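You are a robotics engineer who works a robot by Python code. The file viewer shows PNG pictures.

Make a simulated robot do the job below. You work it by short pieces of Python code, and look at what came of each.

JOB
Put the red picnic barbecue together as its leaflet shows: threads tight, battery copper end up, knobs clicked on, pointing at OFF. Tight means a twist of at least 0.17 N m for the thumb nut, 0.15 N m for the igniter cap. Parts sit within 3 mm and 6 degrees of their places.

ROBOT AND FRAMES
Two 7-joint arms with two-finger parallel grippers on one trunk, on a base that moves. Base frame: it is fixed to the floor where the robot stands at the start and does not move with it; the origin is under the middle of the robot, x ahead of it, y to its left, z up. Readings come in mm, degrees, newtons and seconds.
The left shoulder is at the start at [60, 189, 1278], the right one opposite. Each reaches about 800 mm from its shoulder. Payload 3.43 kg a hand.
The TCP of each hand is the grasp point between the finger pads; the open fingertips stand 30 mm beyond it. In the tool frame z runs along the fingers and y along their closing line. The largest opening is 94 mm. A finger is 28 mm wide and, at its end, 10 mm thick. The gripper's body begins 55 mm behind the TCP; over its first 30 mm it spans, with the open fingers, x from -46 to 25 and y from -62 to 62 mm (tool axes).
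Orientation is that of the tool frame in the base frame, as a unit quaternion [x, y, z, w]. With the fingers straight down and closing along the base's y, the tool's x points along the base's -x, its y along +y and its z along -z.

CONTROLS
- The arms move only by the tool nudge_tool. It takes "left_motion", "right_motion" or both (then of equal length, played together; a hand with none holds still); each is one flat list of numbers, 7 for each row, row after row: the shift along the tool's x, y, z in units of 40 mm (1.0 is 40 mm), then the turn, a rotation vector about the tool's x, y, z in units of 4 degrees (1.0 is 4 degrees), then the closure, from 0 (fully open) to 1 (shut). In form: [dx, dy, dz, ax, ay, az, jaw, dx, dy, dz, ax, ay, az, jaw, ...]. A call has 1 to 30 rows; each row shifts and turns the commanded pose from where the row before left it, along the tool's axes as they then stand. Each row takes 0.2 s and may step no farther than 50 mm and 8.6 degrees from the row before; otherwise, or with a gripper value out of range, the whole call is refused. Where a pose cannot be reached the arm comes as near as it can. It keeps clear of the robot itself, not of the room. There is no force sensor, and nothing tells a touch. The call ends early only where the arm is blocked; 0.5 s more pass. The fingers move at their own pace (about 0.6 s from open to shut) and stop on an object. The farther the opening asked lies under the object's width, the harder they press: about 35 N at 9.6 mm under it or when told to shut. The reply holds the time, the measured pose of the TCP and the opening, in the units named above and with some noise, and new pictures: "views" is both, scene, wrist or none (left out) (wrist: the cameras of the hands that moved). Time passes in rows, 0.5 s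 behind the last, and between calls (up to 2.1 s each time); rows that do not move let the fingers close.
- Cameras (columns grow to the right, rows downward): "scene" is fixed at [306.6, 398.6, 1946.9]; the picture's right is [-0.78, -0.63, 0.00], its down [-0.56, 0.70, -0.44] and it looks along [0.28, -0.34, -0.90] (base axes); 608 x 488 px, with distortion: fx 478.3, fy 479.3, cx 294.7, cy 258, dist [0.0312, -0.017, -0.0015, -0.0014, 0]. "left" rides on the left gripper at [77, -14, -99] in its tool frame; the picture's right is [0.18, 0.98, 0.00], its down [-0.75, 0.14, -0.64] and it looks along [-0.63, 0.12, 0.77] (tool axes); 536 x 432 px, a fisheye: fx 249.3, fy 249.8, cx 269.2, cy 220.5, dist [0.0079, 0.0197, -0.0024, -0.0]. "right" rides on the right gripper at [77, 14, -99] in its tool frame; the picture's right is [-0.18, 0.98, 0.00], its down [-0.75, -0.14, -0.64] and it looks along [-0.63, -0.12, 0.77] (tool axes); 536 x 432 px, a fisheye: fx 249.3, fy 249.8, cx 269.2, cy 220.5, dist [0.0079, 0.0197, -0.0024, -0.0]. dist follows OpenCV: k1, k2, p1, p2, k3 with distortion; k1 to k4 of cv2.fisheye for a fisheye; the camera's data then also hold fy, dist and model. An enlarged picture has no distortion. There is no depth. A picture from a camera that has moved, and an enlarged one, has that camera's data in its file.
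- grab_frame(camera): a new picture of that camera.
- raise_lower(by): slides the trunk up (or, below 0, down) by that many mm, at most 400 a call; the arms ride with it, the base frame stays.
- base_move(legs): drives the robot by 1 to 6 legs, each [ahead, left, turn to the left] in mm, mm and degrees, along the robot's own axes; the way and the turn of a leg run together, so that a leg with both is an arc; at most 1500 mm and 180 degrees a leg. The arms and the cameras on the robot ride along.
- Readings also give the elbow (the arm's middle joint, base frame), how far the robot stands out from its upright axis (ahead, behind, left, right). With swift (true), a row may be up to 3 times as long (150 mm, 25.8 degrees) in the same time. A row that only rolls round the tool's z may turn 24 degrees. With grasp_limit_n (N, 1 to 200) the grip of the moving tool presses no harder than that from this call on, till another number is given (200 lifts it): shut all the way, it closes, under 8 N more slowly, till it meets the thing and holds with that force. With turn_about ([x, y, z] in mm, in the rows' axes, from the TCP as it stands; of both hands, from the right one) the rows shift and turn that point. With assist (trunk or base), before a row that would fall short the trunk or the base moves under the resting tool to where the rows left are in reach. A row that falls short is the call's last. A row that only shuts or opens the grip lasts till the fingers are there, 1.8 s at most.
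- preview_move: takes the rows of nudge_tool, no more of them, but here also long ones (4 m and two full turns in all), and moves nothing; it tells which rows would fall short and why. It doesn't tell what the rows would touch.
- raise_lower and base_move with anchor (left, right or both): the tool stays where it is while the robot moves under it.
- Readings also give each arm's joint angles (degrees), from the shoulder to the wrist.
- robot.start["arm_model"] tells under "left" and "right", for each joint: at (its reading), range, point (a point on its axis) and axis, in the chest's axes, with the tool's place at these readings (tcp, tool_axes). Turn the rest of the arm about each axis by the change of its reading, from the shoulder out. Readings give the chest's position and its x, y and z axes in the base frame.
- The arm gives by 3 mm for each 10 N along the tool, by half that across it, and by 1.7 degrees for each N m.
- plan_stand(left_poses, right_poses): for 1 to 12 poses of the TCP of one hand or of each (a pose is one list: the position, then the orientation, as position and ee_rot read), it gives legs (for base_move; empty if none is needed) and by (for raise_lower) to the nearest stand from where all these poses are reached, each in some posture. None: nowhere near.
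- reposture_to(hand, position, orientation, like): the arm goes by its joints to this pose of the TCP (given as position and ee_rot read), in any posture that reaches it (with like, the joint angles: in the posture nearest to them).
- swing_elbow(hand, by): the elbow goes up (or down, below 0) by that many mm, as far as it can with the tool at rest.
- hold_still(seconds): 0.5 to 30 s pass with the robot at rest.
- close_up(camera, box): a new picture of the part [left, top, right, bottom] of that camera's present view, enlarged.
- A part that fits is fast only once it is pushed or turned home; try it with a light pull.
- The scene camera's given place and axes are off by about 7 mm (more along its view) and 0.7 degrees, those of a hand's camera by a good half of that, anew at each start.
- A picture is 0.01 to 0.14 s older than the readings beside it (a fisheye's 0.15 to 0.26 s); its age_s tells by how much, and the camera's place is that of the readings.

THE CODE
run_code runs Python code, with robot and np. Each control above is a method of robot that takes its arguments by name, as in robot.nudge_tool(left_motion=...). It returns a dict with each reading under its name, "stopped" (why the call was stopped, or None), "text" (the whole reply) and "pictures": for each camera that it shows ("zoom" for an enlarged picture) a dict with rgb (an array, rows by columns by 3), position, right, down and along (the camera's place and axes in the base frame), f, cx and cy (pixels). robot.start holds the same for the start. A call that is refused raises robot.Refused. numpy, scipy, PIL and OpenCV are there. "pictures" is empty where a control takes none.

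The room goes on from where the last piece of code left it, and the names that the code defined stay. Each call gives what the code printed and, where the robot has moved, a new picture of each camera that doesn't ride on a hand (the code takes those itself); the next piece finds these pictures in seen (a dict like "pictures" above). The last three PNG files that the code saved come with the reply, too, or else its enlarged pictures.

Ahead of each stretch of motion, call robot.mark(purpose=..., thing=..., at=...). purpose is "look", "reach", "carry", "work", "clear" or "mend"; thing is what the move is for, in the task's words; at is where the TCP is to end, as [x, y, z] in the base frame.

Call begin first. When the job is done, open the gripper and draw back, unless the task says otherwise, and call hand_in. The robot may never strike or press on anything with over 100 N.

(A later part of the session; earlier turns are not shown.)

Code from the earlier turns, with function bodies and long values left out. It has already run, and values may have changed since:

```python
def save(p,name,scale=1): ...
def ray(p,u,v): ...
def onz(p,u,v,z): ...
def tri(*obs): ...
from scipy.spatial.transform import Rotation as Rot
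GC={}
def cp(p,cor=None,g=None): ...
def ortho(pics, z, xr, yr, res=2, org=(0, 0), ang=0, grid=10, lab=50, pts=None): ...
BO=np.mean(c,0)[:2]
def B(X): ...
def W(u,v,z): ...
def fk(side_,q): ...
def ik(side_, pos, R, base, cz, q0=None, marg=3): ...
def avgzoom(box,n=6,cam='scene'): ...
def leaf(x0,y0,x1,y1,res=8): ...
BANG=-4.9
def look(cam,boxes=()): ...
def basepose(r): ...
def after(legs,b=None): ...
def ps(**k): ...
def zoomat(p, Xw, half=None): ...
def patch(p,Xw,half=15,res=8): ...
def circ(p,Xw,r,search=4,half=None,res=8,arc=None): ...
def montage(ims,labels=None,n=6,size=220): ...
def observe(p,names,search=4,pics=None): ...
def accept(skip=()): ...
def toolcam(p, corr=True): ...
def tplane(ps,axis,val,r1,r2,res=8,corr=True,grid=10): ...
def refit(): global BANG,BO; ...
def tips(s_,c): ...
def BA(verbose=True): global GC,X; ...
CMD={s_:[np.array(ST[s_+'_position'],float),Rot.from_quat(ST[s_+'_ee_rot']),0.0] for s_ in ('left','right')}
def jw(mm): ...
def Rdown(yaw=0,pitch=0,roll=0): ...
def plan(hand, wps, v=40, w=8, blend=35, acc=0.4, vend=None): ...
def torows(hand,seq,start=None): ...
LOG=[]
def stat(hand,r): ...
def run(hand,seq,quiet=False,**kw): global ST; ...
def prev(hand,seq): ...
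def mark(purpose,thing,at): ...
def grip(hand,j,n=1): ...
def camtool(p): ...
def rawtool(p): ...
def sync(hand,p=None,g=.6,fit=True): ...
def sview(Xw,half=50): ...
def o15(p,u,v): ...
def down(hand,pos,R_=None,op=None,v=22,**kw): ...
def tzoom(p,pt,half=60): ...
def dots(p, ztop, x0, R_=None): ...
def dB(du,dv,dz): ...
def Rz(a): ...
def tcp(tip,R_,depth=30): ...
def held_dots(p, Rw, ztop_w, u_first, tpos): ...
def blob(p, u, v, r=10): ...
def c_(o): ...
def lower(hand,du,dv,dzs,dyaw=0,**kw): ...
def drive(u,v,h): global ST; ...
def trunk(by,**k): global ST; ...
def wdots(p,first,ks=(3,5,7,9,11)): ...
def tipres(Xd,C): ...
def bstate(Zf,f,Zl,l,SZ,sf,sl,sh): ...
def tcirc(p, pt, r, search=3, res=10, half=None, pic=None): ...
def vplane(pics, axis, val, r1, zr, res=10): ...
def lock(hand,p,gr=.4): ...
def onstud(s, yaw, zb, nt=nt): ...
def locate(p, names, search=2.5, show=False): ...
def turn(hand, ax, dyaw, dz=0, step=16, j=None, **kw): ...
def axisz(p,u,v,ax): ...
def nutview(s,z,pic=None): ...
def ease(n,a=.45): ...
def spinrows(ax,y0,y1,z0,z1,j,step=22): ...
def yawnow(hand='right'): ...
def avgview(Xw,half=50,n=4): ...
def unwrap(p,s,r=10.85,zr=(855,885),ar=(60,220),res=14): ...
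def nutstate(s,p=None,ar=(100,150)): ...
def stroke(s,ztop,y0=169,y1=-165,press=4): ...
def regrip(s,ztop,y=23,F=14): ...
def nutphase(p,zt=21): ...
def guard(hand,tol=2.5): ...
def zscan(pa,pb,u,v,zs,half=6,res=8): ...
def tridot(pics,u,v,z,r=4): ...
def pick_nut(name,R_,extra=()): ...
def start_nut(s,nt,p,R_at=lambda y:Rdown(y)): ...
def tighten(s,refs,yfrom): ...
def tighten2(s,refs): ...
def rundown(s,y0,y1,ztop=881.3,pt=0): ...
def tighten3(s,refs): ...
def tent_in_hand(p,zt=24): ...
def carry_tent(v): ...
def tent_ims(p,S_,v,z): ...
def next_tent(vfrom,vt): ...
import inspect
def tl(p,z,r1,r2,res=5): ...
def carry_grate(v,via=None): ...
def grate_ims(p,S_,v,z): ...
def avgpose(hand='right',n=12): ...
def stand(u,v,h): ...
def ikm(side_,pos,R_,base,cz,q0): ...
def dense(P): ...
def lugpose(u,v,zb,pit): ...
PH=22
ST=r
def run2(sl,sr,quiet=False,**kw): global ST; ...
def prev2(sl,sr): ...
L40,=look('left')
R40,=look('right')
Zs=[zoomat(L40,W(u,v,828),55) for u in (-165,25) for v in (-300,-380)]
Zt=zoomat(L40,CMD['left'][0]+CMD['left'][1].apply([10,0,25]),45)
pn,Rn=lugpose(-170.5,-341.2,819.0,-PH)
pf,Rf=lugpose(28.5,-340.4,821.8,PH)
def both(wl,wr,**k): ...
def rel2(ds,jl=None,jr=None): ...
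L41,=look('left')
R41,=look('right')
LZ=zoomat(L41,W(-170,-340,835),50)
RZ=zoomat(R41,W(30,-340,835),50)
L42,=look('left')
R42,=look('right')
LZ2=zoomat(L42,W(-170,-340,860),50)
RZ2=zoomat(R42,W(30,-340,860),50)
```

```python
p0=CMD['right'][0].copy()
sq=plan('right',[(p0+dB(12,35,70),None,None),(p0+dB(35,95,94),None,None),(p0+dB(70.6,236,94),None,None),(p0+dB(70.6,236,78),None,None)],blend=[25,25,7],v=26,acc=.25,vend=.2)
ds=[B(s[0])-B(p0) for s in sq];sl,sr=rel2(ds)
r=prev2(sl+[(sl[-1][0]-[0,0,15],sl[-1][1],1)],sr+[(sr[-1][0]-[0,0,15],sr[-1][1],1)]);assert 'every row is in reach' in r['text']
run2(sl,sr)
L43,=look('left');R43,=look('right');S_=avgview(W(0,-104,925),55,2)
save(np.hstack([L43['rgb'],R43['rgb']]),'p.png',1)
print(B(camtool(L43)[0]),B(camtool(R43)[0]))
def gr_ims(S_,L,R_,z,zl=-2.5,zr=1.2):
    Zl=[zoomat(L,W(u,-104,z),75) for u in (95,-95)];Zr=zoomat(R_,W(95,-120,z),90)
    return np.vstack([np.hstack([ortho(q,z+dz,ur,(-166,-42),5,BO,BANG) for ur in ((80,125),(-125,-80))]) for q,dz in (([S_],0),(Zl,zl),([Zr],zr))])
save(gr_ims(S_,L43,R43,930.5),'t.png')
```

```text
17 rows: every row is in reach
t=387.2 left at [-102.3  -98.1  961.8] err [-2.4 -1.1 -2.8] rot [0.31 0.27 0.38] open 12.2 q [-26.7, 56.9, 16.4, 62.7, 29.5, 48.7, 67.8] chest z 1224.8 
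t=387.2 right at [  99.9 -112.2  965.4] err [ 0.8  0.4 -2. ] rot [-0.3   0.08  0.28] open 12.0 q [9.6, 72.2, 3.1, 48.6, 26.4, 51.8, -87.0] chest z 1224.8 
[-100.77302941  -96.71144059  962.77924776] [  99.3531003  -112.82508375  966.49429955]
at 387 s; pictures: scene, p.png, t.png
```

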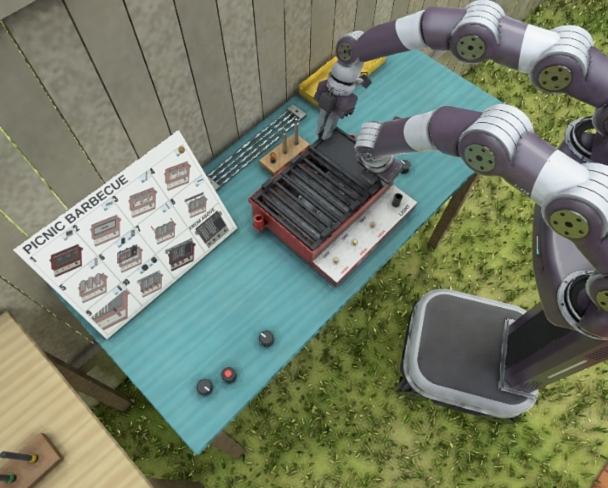

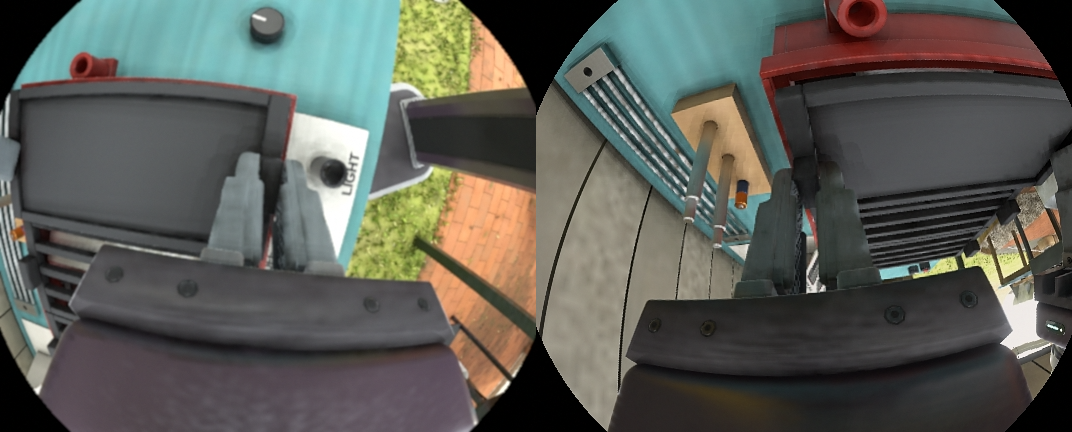

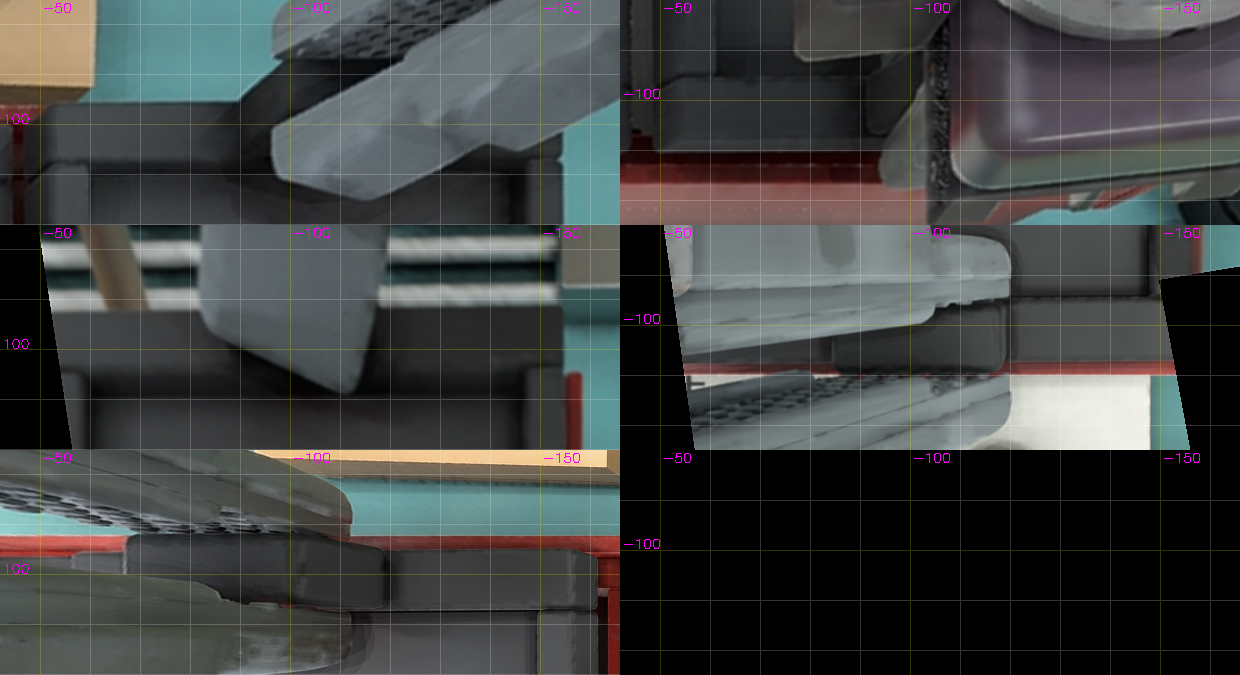

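```python
tp,tR=locate(L43,['ign','sockR'],3,True)
tp2,tR2=locate(R43,['sockR'],3,False)
Zl=[zoomat(L43,W(u,-120,930),75) for u in (95,-95)];Zr=zoomat(R43,W(95,-130,930),90)
save(np.vstack([np.hstack([ortho(q,z,ur,(-170,-42),5,BO,BANG) for ur in ((80,125),(-125,-80))]) for q,z in ((Zl,929.8),([Zr],929.8))]),'t.png')
PZ1=zoomat(R43,W(186,-50,885),70);PZ2=zoomat(R43,W(272,-170,830),45);PZ3=zoomat(R43,W(186,-60,935),30)
save(np.hstack([PZ1['rgb'],PZ2['rgb']]),'t0.png',1)
```

```text
located [-98.64 -94.96 962.62] cmd [-99.9  -96.96 964.62] res [0.06 0.04] ['r7.8', 'r6.4']
located [  99.33 -111.85  966.82] cmd [  99.1  -112.64  967.42] res [0.01] ['r6.5']
at 387 s; pictures: loc.png, t.png, t0.png
```

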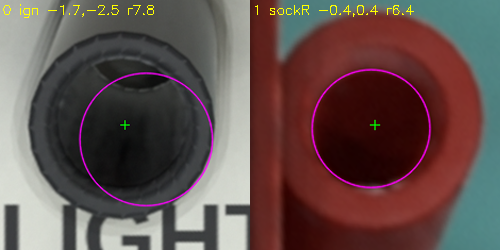

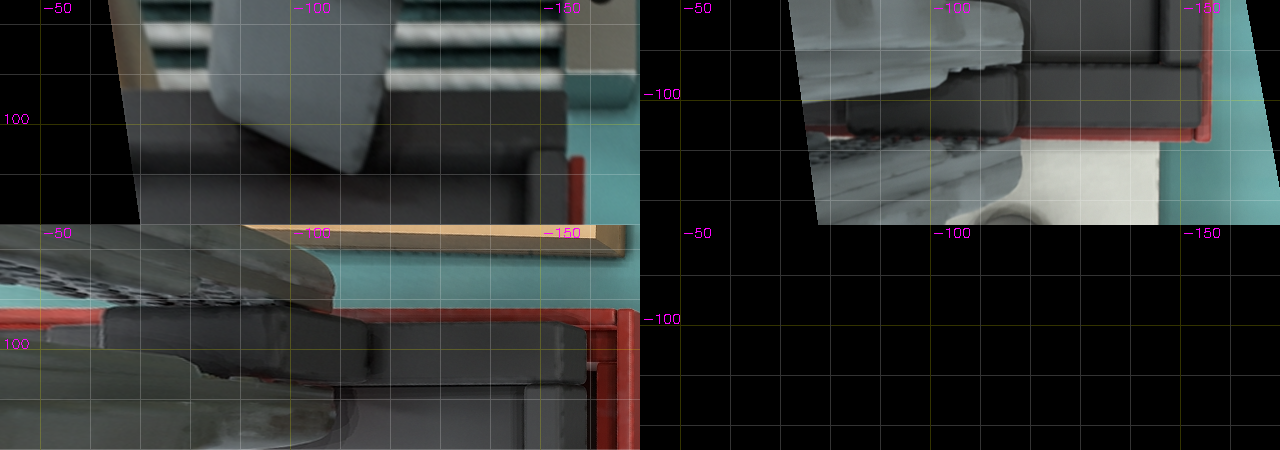

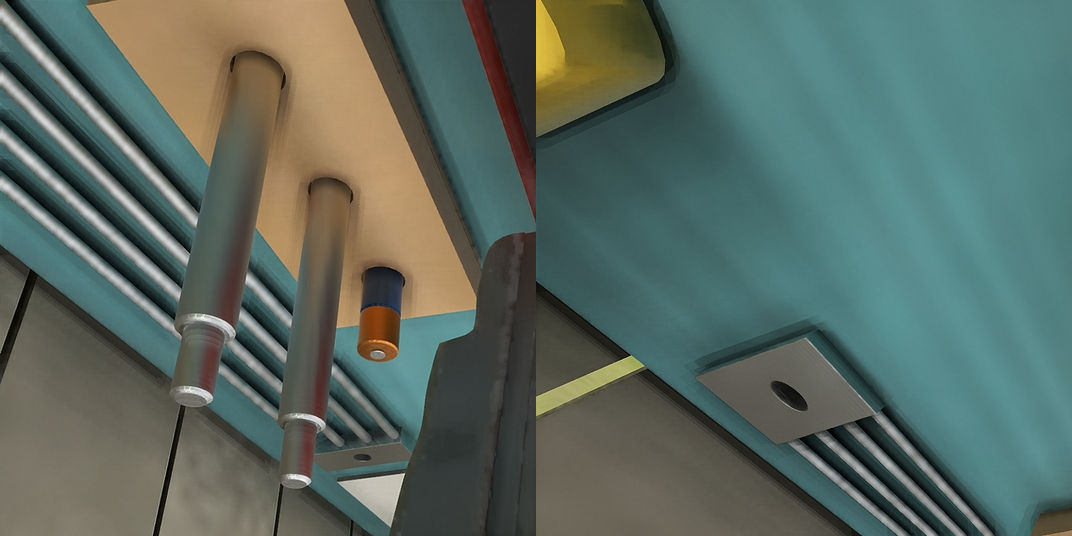

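```python
GC.pop(L43['grp'],None)
run2(*rel2([(1,-1.1,-z) for z in (1.5,5,9,12,13.8)]))
L44,=look('left');R44,=look('right');S_=avgview(W(0,-104,918),55,2)
print(B(camtool(L44)[0]),B(camtool(R44)[0]))
save(gr_ims(S_,L44,R44,917.8,-1.5,0),'t.png');save(np.hstack([L44['rgb'],R44['rgb']]),'p.png',1)
```

```text
t=388.5 left at [-100.2  -99.3  949.8] err [-1.3 -1.3 -1. ] rot [0.39 0.18 0.39] open 12.2 q [-26.9, 59.0, 16.3, 61.2, 29.6, 48.0, 67.7] chest z 1226.1 
t=388.5 right at [ 100.9 -113.2  955.4] err [0.8 0.5 1.8] rot [ 0.03 -0.11  0.33] open 12.0 q [9.9, 74.2, 3.0, 46.9, 27.0, 51.5, -87.8] chest z 1226.1 
[-100.05083505  -97.73388934  950.88431692] [  99.31497262 -112.60565201  955.47052171]
at 389 s; pictures: scene, t.png, p.png
```

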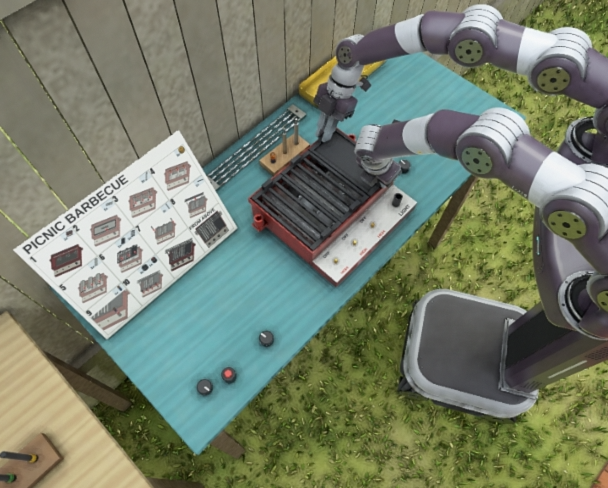

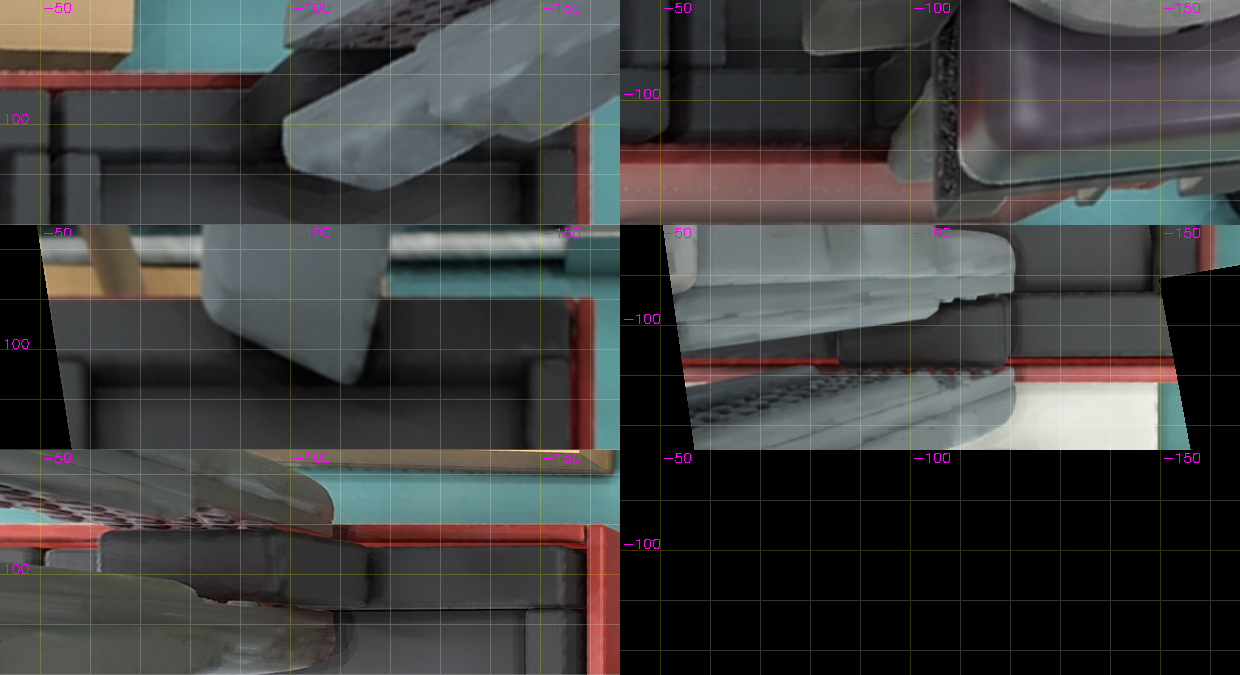

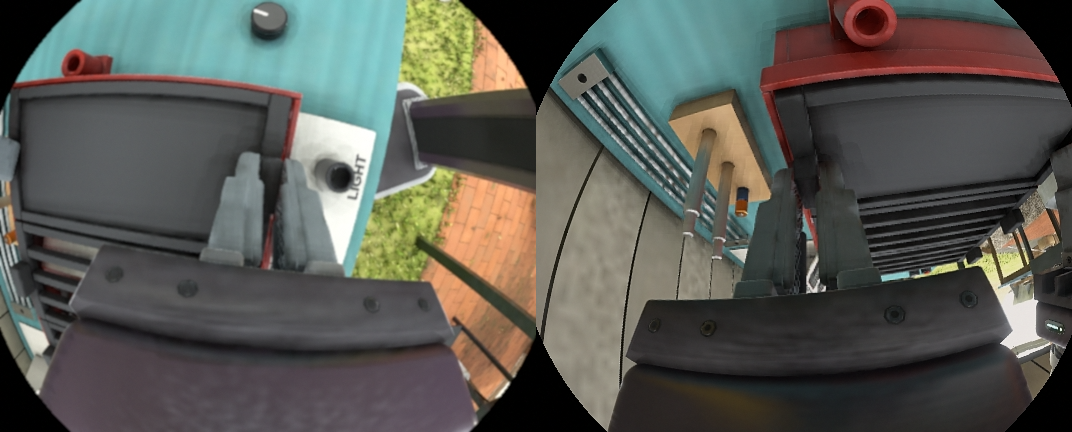

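```python
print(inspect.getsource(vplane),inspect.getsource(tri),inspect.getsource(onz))
SF=avgview(W(300,-60,870),95,2);save(SF,'t0.png',1.6)
RF=zoomat(R44,W(300,-60,870),130);save(RF,'t1.png',1.6)
SB=avgview(W(-500,-200,250),120,1);save(SB,'p.png',1.4)
```

```text
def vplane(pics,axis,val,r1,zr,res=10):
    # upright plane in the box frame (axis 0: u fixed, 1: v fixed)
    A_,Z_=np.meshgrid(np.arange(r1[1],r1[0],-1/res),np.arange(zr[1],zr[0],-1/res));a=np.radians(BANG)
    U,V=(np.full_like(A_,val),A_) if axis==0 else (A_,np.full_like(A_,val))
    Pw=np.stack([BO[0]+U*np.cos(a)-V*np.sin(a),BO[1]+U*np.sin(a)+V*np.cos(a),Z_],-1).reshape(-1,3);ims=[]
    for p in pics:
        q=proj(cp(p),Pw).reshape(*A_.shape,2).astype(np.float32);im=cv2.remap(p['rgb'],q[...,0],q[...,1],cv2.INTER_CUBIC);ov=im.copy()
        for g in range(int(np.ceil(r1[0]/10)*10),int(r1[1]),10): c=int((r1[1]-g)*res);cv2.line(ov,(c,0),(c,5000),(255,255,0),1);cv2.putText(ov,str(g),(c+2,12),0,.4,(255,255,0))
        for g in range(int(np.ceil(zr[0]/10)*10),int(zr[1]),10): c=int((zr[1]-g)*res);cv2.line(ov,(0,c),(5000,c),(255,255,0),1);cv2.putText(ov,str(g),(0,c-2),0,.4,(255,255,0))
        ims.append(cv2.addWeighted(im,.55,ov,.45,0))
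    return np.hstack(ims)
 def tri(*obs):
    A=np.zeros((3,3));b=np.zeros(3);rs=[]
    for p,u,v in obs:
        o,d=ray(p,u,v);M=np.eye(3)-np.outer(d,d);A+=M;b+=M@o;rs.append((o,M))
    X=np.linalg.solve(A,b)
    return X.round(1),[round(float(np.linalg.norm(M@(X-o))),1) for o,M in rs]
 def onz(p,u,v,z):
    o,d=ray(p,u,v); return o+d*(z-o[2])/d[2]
at 389 s; pictures: t0.png, t1.png, p.png
```

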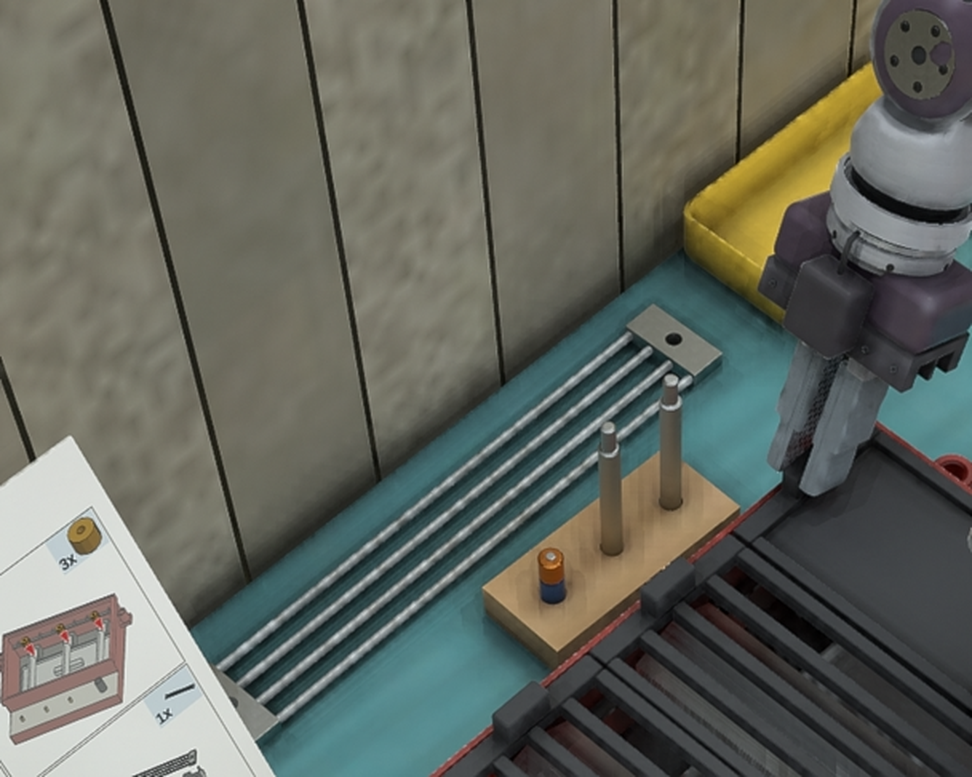

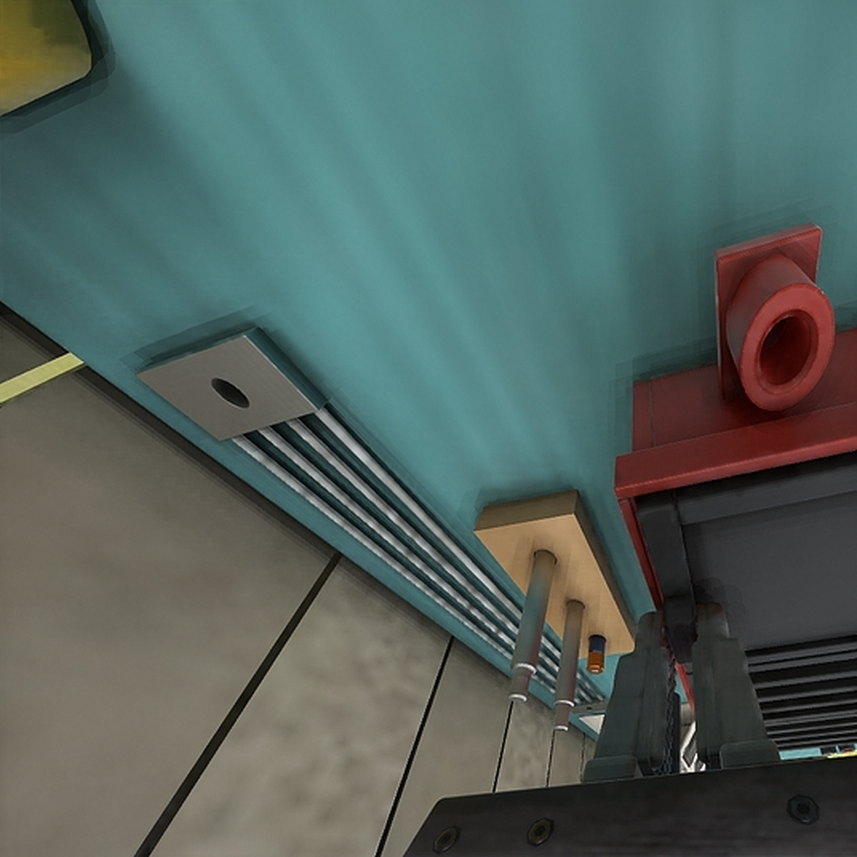

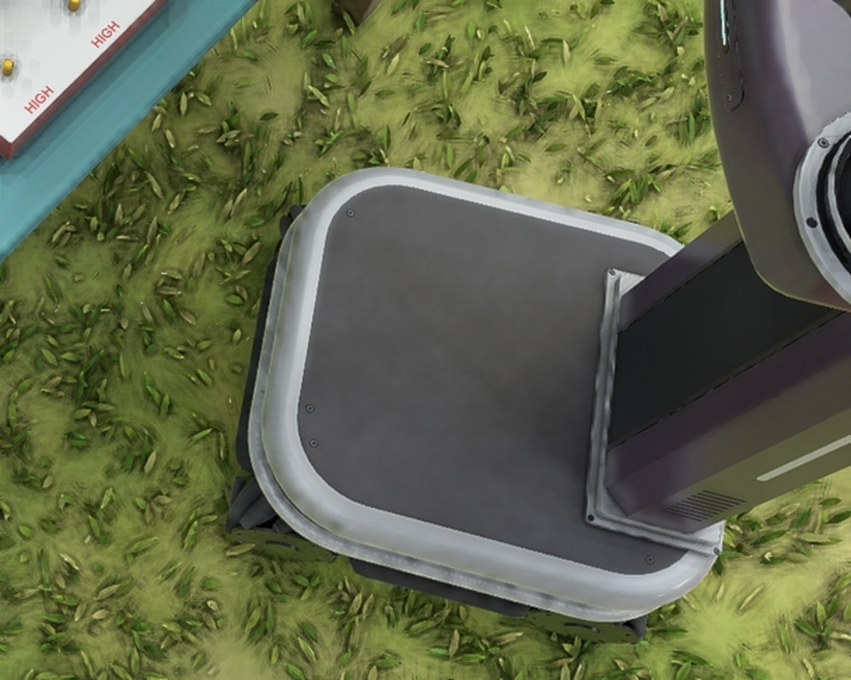

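```python
def vline(p,pts,sc):
    # plan-view bearing of an upright line seen in a picture
    out=[]
    for (x,y) in pts:
        o,d=ray(cp(p),(x+.5)/sc-.5,(y+.5)/sc-.5);bo=B(o);bd=B(o+d)-bo;out.append((bo[:2],bd[:2]/np.linalg.norm(bd[:2])))
    return out
def cross2(a,b):
    t=np.linalg.solve(np.array([a[1],-b[1]]).T,b[0]-a[0]);return a[0]+t[0]*a[1]
gs=[[(622,288),(617,100)],[(502,383),(478,100)],[(379,480),(317,100)],[(249,580),(128,100)]]
gh=[[(336,557),(143,855)],[(451,639),(378,855)],[(512,703),(497,790)]]
for i,g in enumerate(gs):
    a=vline(SF,g,1.6);print(i,[ (a_[0]+a_[1]*(340-a_[0][0])/a_[1][0]).round(0) for a_ in a])
    for j,h in enumerate(gh):
        b_=vline(RF,h,1.6);print('   ',j,cross2(a[0],b_[0]).round(0),cross2(a[1],b_[1]).round(0))
save(ortho([SF],825.7,(140,350),(-230,200),3,BO,BANG),'t0.png')
save(ortho([PZ2,RF],830.8,(230,320),(-220,-130),7,BO,BANG),'t1.png')
for cz in (1100,1150,1200,1226,1260,1300):
  out=[]
  for lean in (0,3):
    best=0
    for d in np.arange(540,620,4):
        base=[0,0,90-0];R_=Rot.from_euler('y',-lean,degrees=True)*Rot.from_euler('z',90,degrees=True)*Rot.from_quat([0,1,0,0])
        q,e,P=ikm('right',[188.7+d,61.8,852],R_,base,cz,[90,90,0,20,0,50,-90])
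        if e<.7: best=(d,q.round(0).tolist())
    out.append(best)
  print(cz,out)
```

```text
0 [array([ 340., -207.]), array([ 340., -207.])]
    0 [ 265. -133.] [ 264. -133.]
    1 [226. -96.] [226. -95.]
    2 [201. -71.] [200. -70.]
1 [array([ 340., -105.]), array([ 340., -107.])]
    0 [ 335. -102.] [ 334. -102.]
    1 [277. -52.] [275. -52.]
    2 [240. -21.] [238. -21.]
2 [array([340.,  -6.]), array([340.,  -7.])]
    0 [420. -63.] [419. -63.]
    1 [335.  -2.] [334.  -2.]
    2 [284.  34.] [282.  35.]
3 [array([340.,  94.]), array([340.,  95.])]
    0 [527. -15.] [526. -14.]
    1 [404.  57.] [403.  57.]
    2 [334.  98.] [332.  99.]
1100 [(np.int64(548), [90.0, 73.0, -9.0, 63.0, -0.0, 54.0, -90.0]), (np.int64(568), [90.0, 75.0, -10.0, 58.0, -0.0, 54.0, -90.0])]
1150 [(np.int64(560), [90.0, 83.0, -12.0, 55.0, -0.0, 54.0, -90.0]), (np.int64(576), [90.0, 84.0, -10.0, 49.0, -0.0, 54.0, -90.0])]
1200 [(np.int64(560), [90.0, 91.0, -10.0, 45.0, -0.0, 54.0, -90.0]), (np.int64(576), [90.0, 93.0, -11.0, 41.0, -0.0, 54.0, -90.0])]
1226 [(np.int64(556), [90.0, 95.0, -10.0, 43.0, -0.0, 53.0, -90.0]), (np.int64(572), [90.0, 98.0, -11.0, 37.0, -0.0, 53.0, -90.0])]
1260 [(np.int64(552), [90.0, 102.0, -11.0, 35.0, -0.0, 54.0, -90.0]), (np.int64(564), [90.0, 103.0, -11.0, 33.0, -0.0, 52.0, -90.0])]
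1300 [(np.int64(540), [90.0, 110.0, -12.0, 28.0, -0.0, 54.0, -90.0]), (np.int64(552), [90.0, 112.0, -12.0, 24.0, -0.0, 53.0, -90.0])]
at 389 s; pictures: t0.png, t1.png
```

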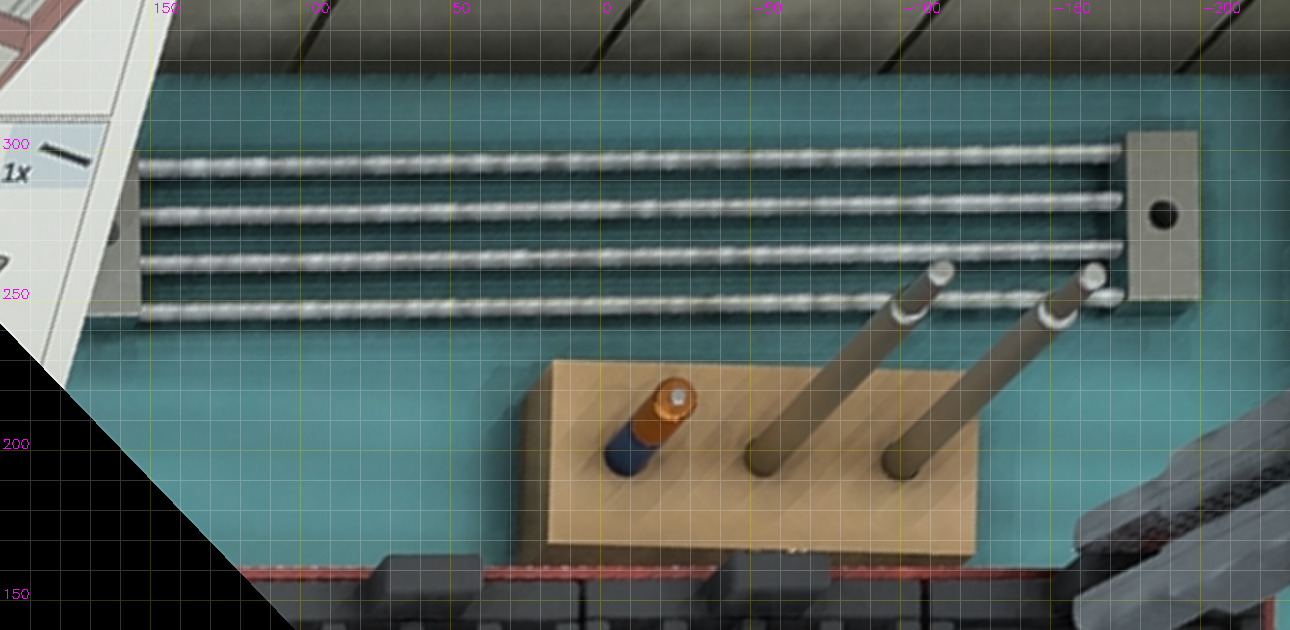

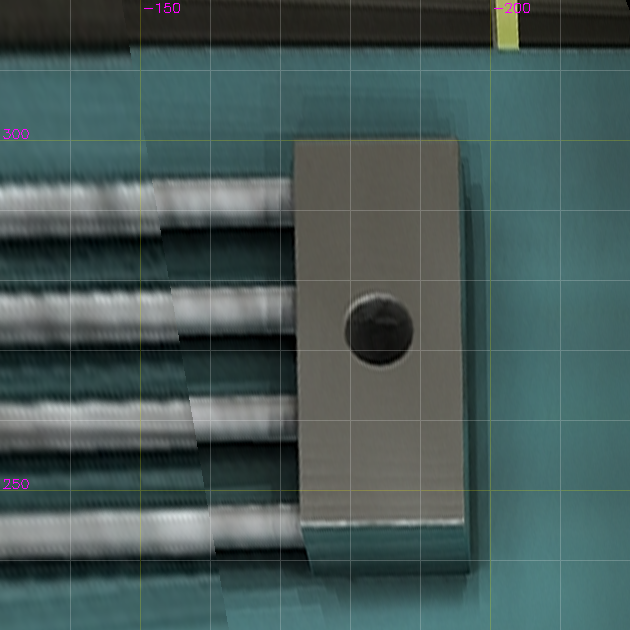

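```python
def pq(pos,R_): return [float(x) for x in pos]+[float(x) for x in R_.as_quat()]
def Rl(yaw,lu=0,lv=0):
    # fingers lean by lu toward +u and by lv toward +v
    return Rz(BANG)*Rot.from_euler('y',-lu,degrees=True)*Rot.from_euler('x',lv,degrees=True)*Rz(-BANG)*Rdown(yaw)
print((Rz(-BANG)*Rl(90,3,20)).apply([0,0,1]).round(2))
for u,yw,lu,lv in [(272,90,3,0),(260,90,3,0),(272,90,3,20),(272,-90,3,-20),(260,90,2,20),(260,-90,2,-20)]:
    R_=Rl(yw,lu,lv)
    try:
        r=robot.plan_stand(right_poses=[pq(tcp(W(u,-9,823),R_),R_)])
        print(u,yw,lu,lv,r['text'][:300].replace('\n',' | '),after(r['legs']) if r.get('legs') is not None else None)
    except Exception as e: print(u,yw,lu,lv,e)
bp=basepose(ST);save(ortho([SB],270,(-320,320),(-320,320),1.3,bp[:2],bp[2],grid=50,lab=100),'t0.png')
```

```text
[ 0.05  0.34 -0.94]
272 90 3 0 legs: None | by: None None
260 90 3 0 legs: None | by: None None
272 90 3 20 legs: None | by: None None
272 -90 3 -20 legs: None | by: None None
260 90 2 20 legs: None | by: None None
260 -90 2 -20 legs: None | by: None None
at 389 s; pictures: scene, t0.png
```

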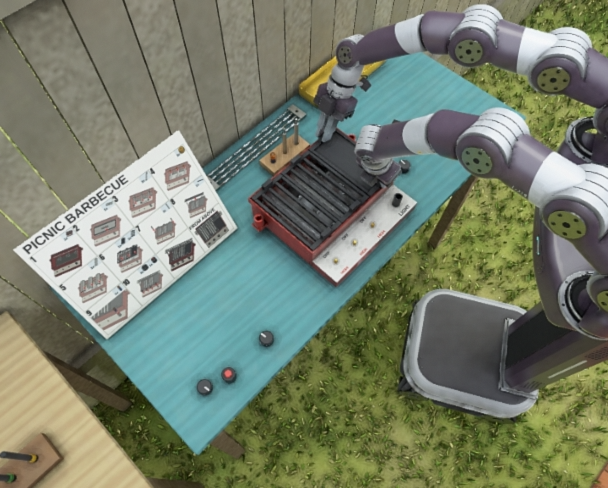

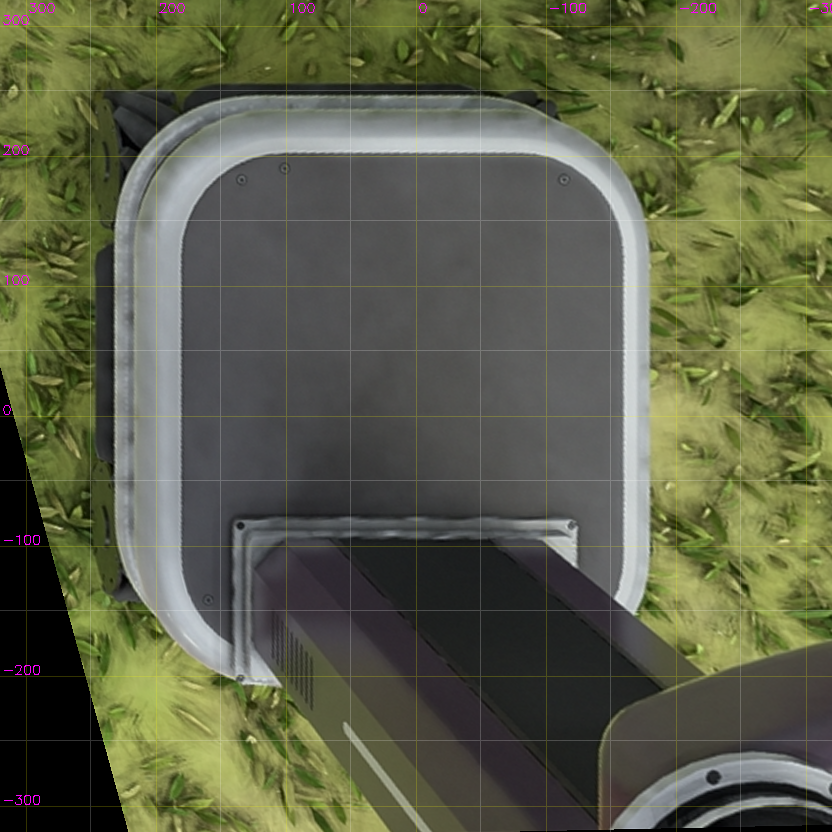

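```python
for u in (150,180,200,220,235,250):
    R_=Rl(90,0,0)
    r=robot.plan_stand(right_poses=[pq(tcp(W(u,-9,823),R_),R_)])
    s=after(r['legs']) if r.get('legs') is not None else None
    sh=None if s is None else (s[0]+60*np.array([np.cos(np.radians(s[1])),np.sin(np.radians(s[1]))])+189*np.array([np.sin(np.radians(s[1])),-np.cos(np.radians(s[1]))])).round(0)
    print(u,r['text'][:300].replace('\n',' | '),s,sh)
for u,lu in [(272,15),(272,25),(272,35)]:
    R_=Rl(0,lu,0);r=robot.plan_stand(right_poses=[pq(tcp(W(u,-9,830),R_),R_)]);print(u,lu,r['text'][:200].replace('\n',' | '),after(r['legs']) if r.get('legs') is not None else None)
for cz in (1000,1050,1100,1150):
  out=[]
  for lv in (17,22):
    best=0
    for d in np.arange(560,650,5):
        base=[0,0,90-0];R_=Rot.from_euler('x',lv,degrees=True)*Rot.from_euler('z',90,degrees=True)*Rot.from_quat([0,1,0,0])
        for q5 in (160,-160):
            q,e,P=ikm('right',[188.7+d,61.8+60,852],R_,base,cz,[90,90,0,20,q5,-80,90])
            if e<.7: best=(int(d),q.round(0).tolist())
    out.append(best)
  print(cz,out)
```

```text
150 legs: [[75.0, 75.0, 0.0], [0.0, 0.0, 60.0]] | by: -100.0 (array([-541., -133.]), np.float64(88.7)) [-351.  -77.]
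180 legs: [[75.0, 75.0, 0.0], [0.0, 0.0, 60.0]] | by: -100.0 (array([-541., -133.]), np.float64(88.7)) [-351.  -77.]
200 legs: [[75.0, 75.0, 0.0], [0.0, 0.0, 60.0]] | by: -100.0 (array([-541., -133.]), np.float64(88.7)) [-351.  -77.]
220 legs: None | by: None None None
235 legs: None | by: None None None
250 legs: None | by: None None None
272 15 legs: None | by: None None
272 25 legs: [[75.0, 75.0, 0.0], [0.0, 0.0, 60.0]] | by: -200.0 (array([-541., -133.]), np.float64(88.7))
272 35 legs: [[75.0, 75.0, 0.0], [0.0, 0.0, 60.0]] | by: -200.0 (array([-541., -133.]), np.float64(88.7))
1000 [(590, [90.0, 77.0, -0.0, 18.0, -163.0, -85.0, 89.0]), (590, [92.0, 79.0, 2.0, 13.0, -158.0, -88.0, 87.0])]
1050 [(595, [90.0, 90.0, -12.0, 20.0, -163.0, -83.0, 88.0]), (590, [92.0, 82.0, 5.0, 11.0, -158.0, -83.0, 85.0])]
1100 [(590, [90.0, 89.0, -0.0, 14.0, -163.0, -78.0, 86.0]), (590, [92.0, 91.0, -4.0, 15.0, -158.0, -79.0, 84.0])]
1150 [(585, [90.0, 98.0, -9.0, 18.0, -162.0, -74.0, 85.0]), (580, [92.0, 92.0, 5.0, 11.0, -157.0, -74.0, 82.0])]
at 389 s; pictures: scene
```

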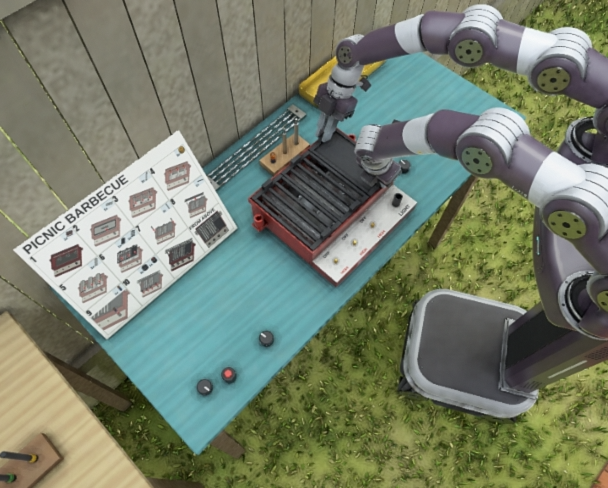

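```python
for a,b in [(0,-1),(-1,-3),(3,4),(2,2),(1,0),(0,-2),(1,1)]:
    ub,vb=after([[75.*a,75.*b,0]])[0];su,sv=ub+190.3,vb+55.7
    for d in (552,558):
        R_=Rl(90,0,0)
        r=robot.plan_stand(right_poses=[pq(W(su+d,sv,860),R_)])
        print((a,b),ub,vb,d,r['text'][:200].replace('\n',' | '),after(r['legs']) if r.get('legs') is not None else None)
for h,c,r in LOG:
    pass
import gc
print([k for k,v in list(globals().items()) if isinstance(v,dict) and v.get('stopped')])
```

```text
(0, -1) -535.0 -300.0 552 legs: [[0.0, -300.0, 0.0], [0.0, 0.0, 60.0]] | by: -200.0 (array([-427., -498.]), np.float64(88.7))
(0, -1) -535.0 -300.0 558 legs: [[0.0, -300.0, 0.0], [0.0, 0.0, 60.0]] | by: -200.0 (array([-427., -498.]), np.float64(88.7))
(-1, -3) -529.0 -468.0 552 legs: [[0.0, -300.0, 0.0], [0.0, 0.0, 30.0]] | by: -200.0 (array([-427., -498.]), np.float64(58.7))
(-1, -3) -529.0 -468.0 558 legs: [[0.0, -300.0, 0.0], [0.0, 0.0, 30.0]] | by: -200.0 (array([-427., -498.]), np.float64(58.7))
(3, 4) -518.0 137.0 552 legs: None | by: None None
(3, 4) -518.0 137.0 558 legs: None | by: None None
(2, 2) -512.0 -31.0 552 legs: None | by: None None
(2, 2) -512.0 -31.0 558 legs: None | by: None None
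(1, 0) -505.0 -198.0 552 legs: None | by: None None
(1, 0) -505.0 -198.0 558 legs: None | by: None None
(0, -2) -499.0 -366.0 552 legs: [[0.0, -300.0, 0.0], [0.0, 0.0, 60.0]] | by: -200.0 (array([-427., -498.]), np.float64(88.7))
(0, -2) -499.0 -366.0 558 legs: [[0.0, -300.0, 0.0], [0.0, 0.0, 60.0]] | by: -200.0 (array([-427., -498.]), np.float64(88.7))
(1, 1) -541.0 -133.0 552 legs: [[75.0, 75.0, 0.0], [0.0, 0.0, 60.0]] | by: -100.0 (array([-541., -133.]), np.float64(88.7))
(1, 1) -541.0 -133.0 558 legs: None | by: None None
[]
at 389 s; pictures: scene
```

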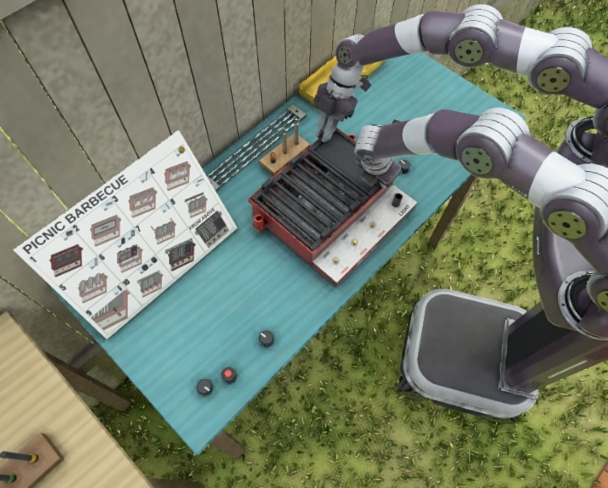

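```python
def scan(o,path,depth=0):
    if isinstance(o,str):
        if 'scanner' in o and len(o)<3000: print(path,[l for l in o.split('\n') if 'scanner' in l or 'robot x' in l])
    elif isinstance(o,dict) and depth<2:
        for k,v in o.items(): scan(v,path+'.'+str(k),depth+1)
    elif isinstance(o,(list,tuple)) and depth<2 and len(o)<1000:
        for i,v in enumerate(o): scan(v,path+f'[{i}]',depth+1)
for k,v in list(globals().items()):
    if not k.startswith('__'): scan(v,k)
last=None
for h,c,r in LOG:
    b=basepose(r);q=(tuple(B([b[0],b[1],0])[:2].round(0)),round(b[2]-BANG))
    if last is None or abs(q[0][0]-last[0][0])+abs(q[0][1]-last[0][1])+abs(q[1]-last[1])>8: print(r['time_s'],q,r['stands out']);last=q
print(robot.start['stands out'],min(r['stands out'][2] for h,c,r in LOG),min(r['stands out'][3] for h,c,r in LOG),min(r['stands out'][0] for h,c,r in LOG))
```

```text
9.8 ((np.float64(-535.0), np.float64(56.0)), 2) [611.0, 258.0, 353.0, 501.0]
80.9 ((np.float64(-575.0), np.float64(-78.0)), 58) [354.0, 260.0, 413.0, 777.0]
378.6 ((np.float64(-572.0), np.float64(-235.0)), 29) [517.0, 260.0, 278.0, 515.0]
[383.0, 230.0, 488.0, 501.0] 270.0 263.0 354.0
at 389 s; pictures: none, as the robot has not moved
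```

```python
mark('clear','griddle',CMD['right'][0]+[0,0,34])
run2(*rel2([(0,0,0)],jw(24),jw(24)),grasp_limit_n=200,quiet=True)
pl0=CMD['left'][0];pr0=CMD['right'][0]
sl=plan('left',[(pl0+[0,0,50],None,None),(W(-330,70,1075),Rdown(40),None)],blend=[20],v=42)
sr=plan('right',[(pr0+[0,0,34],None,None)],v=20);sr=sr+[sr[-1]]*(len(sl)-len(sr))
r=prev2(sl,sr);assert 'every row is in reach' in r['text']
run2(sl,sr)
mark('reach','post',W(184.7,-89,930))
b=basepose(ST);th=BANG+90-b[2];t=W(-506,-69,0);D=Rz(-(BANG+90)).apply([t[0]-b[0],t[1]-b[1],0]);legs=[[0.,0.,float(th)],[float(D[0]),float(D[1]),0.]];print(legs,after(legs))
r=robot.base_move(legs=legs,anchor='right');ST=r;print(r['stopped'],after([]),r['stands out']);stat('right',r)
print([l for l in r['text'].split('\n') if ':' not in l or l.split(':')[0] not in r])
CMD['left']=[np.array(r['left_position'],float),Rot.from_quat(r['left_ee_rot']),CMD['left'][2]];stat('left',r)
R45,=look('right');save(R45,'p.png',2)
```

```text
10 rows: every row is in reach
t=392.4 left at [-330.9   68.1 1075.1] err [-0.9 -1.9  0.1] rot [-0.04 -0.25  0.27] open 24.4 q [-7.6, 3.6, 31.4, 114.1, 0.0, 30.6, 19.2] chest z 1226.4 
t=392.4 right at [  99.  -112.4  988.1] err [-1.1  1.3  0.5] rot [-0.05 -0.09 -0.17] open 24.4 q [9.9, 69.6, 3.1, 49.8, 26.4, 52.9, -86.3] chest z 1226.4 
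[[0.0, 0.0, 61.32095001491483], [163.22851988078222, -64.96182632421399, 0.0]] (array([-506.,  -69.]), np.float64(90.0))
stopped in leg 2: the robot was blocked (the scanner: something stands in the base's way); the commanded pose is now the measured one (array([-518.,  -96.]), np.float64(90.2)) [405.0, 252.0, 262.0, 672.0]
t=407.5 right at [  98.8 -115.6  989.4] err [-1.3 -1.9  1.8] rot [ 0.11 -0.06  0.5 ] open 24.4 q [110.3, 44.8, 19.8, 79.5, 28.6, 47.6, -132.1] chest z 1227.9 STOPPED stopped in leg 2: the robot was blocked (the scanner: something stands in the base's way); the commanded pose is now the measured one
[]
t=407.5 left at [-669.   261.3 1076.1] err [0. 0. 0.] rot [0. 0. 0.] open 24.4 q [-7.6, 2.5, 34.2, 112.2, -0.1, 31.0, 19.3] chest z 1227.9 STOPPED stopped in leg 2: the robot was blocked (the scanner: something stands in the base's way); the commanded pose is now the measured one
at 407 s; pictures: scene, p.png
```

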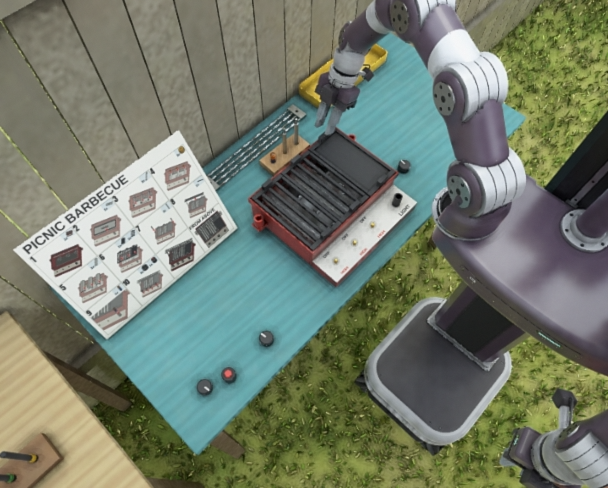

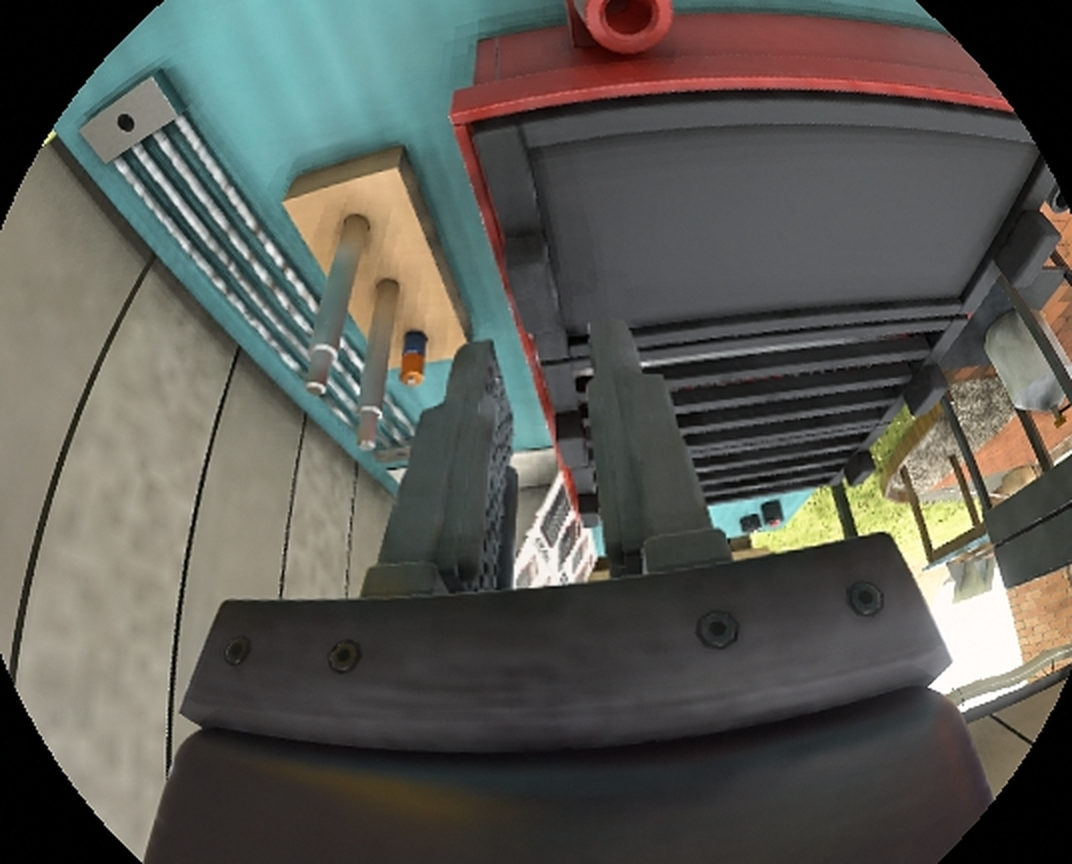

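```python
a,b_=camtool(R45);CMD['right']=[(a+np.array(ST['right_position']))/2,Rot.from_quat([ST['right_ee_rot'],b_.as_quat()]).mean(),CMD['right'][2]]
print('shoulder',B(np.array(ST['chest position'])+np.array(ST['chest axes']).T@[58.8,-188.7,0]).round(1))
R45z=zoomat(R45,W(186,-60,895),65)
sq=plan('right',[(W(184.7,-89,992),Rdown(90),jw(30)),(W(184.7,-89,980),None,None)],blend=[8],v=30,w=6,vend=.3)
r=prev('right',sq+[(W(184.7,-89,930),Rdown(90),1),(W(184.7,-89,1010),Rdown(90),1)]);assert 'every row is in reach' in r['text']
run('right',sq)
R46,=look('right');R46z=zoomat(R46,W(185,-85,890),65);save(R46,'p.png',2);print(B(camtool(R46)[0]))
SP=avgview(W(185,-55,890),32,3)
save(np.hstack([vplane([R46z,R45z,PZ1],1,-89,(170,200),(835,950),7),vplane([SP],1,-89,(170,200),(835,950),7),vplane([SP,R45z],0,184.7,(-104,-74),(835,950),7)]),'t0.png')
```

```text
shoulder [-329.5  -36.9 1227.8]
8 rows: every row is in reach
t=409.7 right at [184.7 -88.1 977.5] err [ 0.   0.9 -2.5] rot [ 0.08 -0.08 -0.14] open 29.5 q [96.1, 57.2, 11.5, 63.6, 0.1, 47.6, -95.9] chest z 1227.9 
[184.73310943 -88.73685131 977.35625559]
at 410 s; pictures: scene, p.png, t0.png
```

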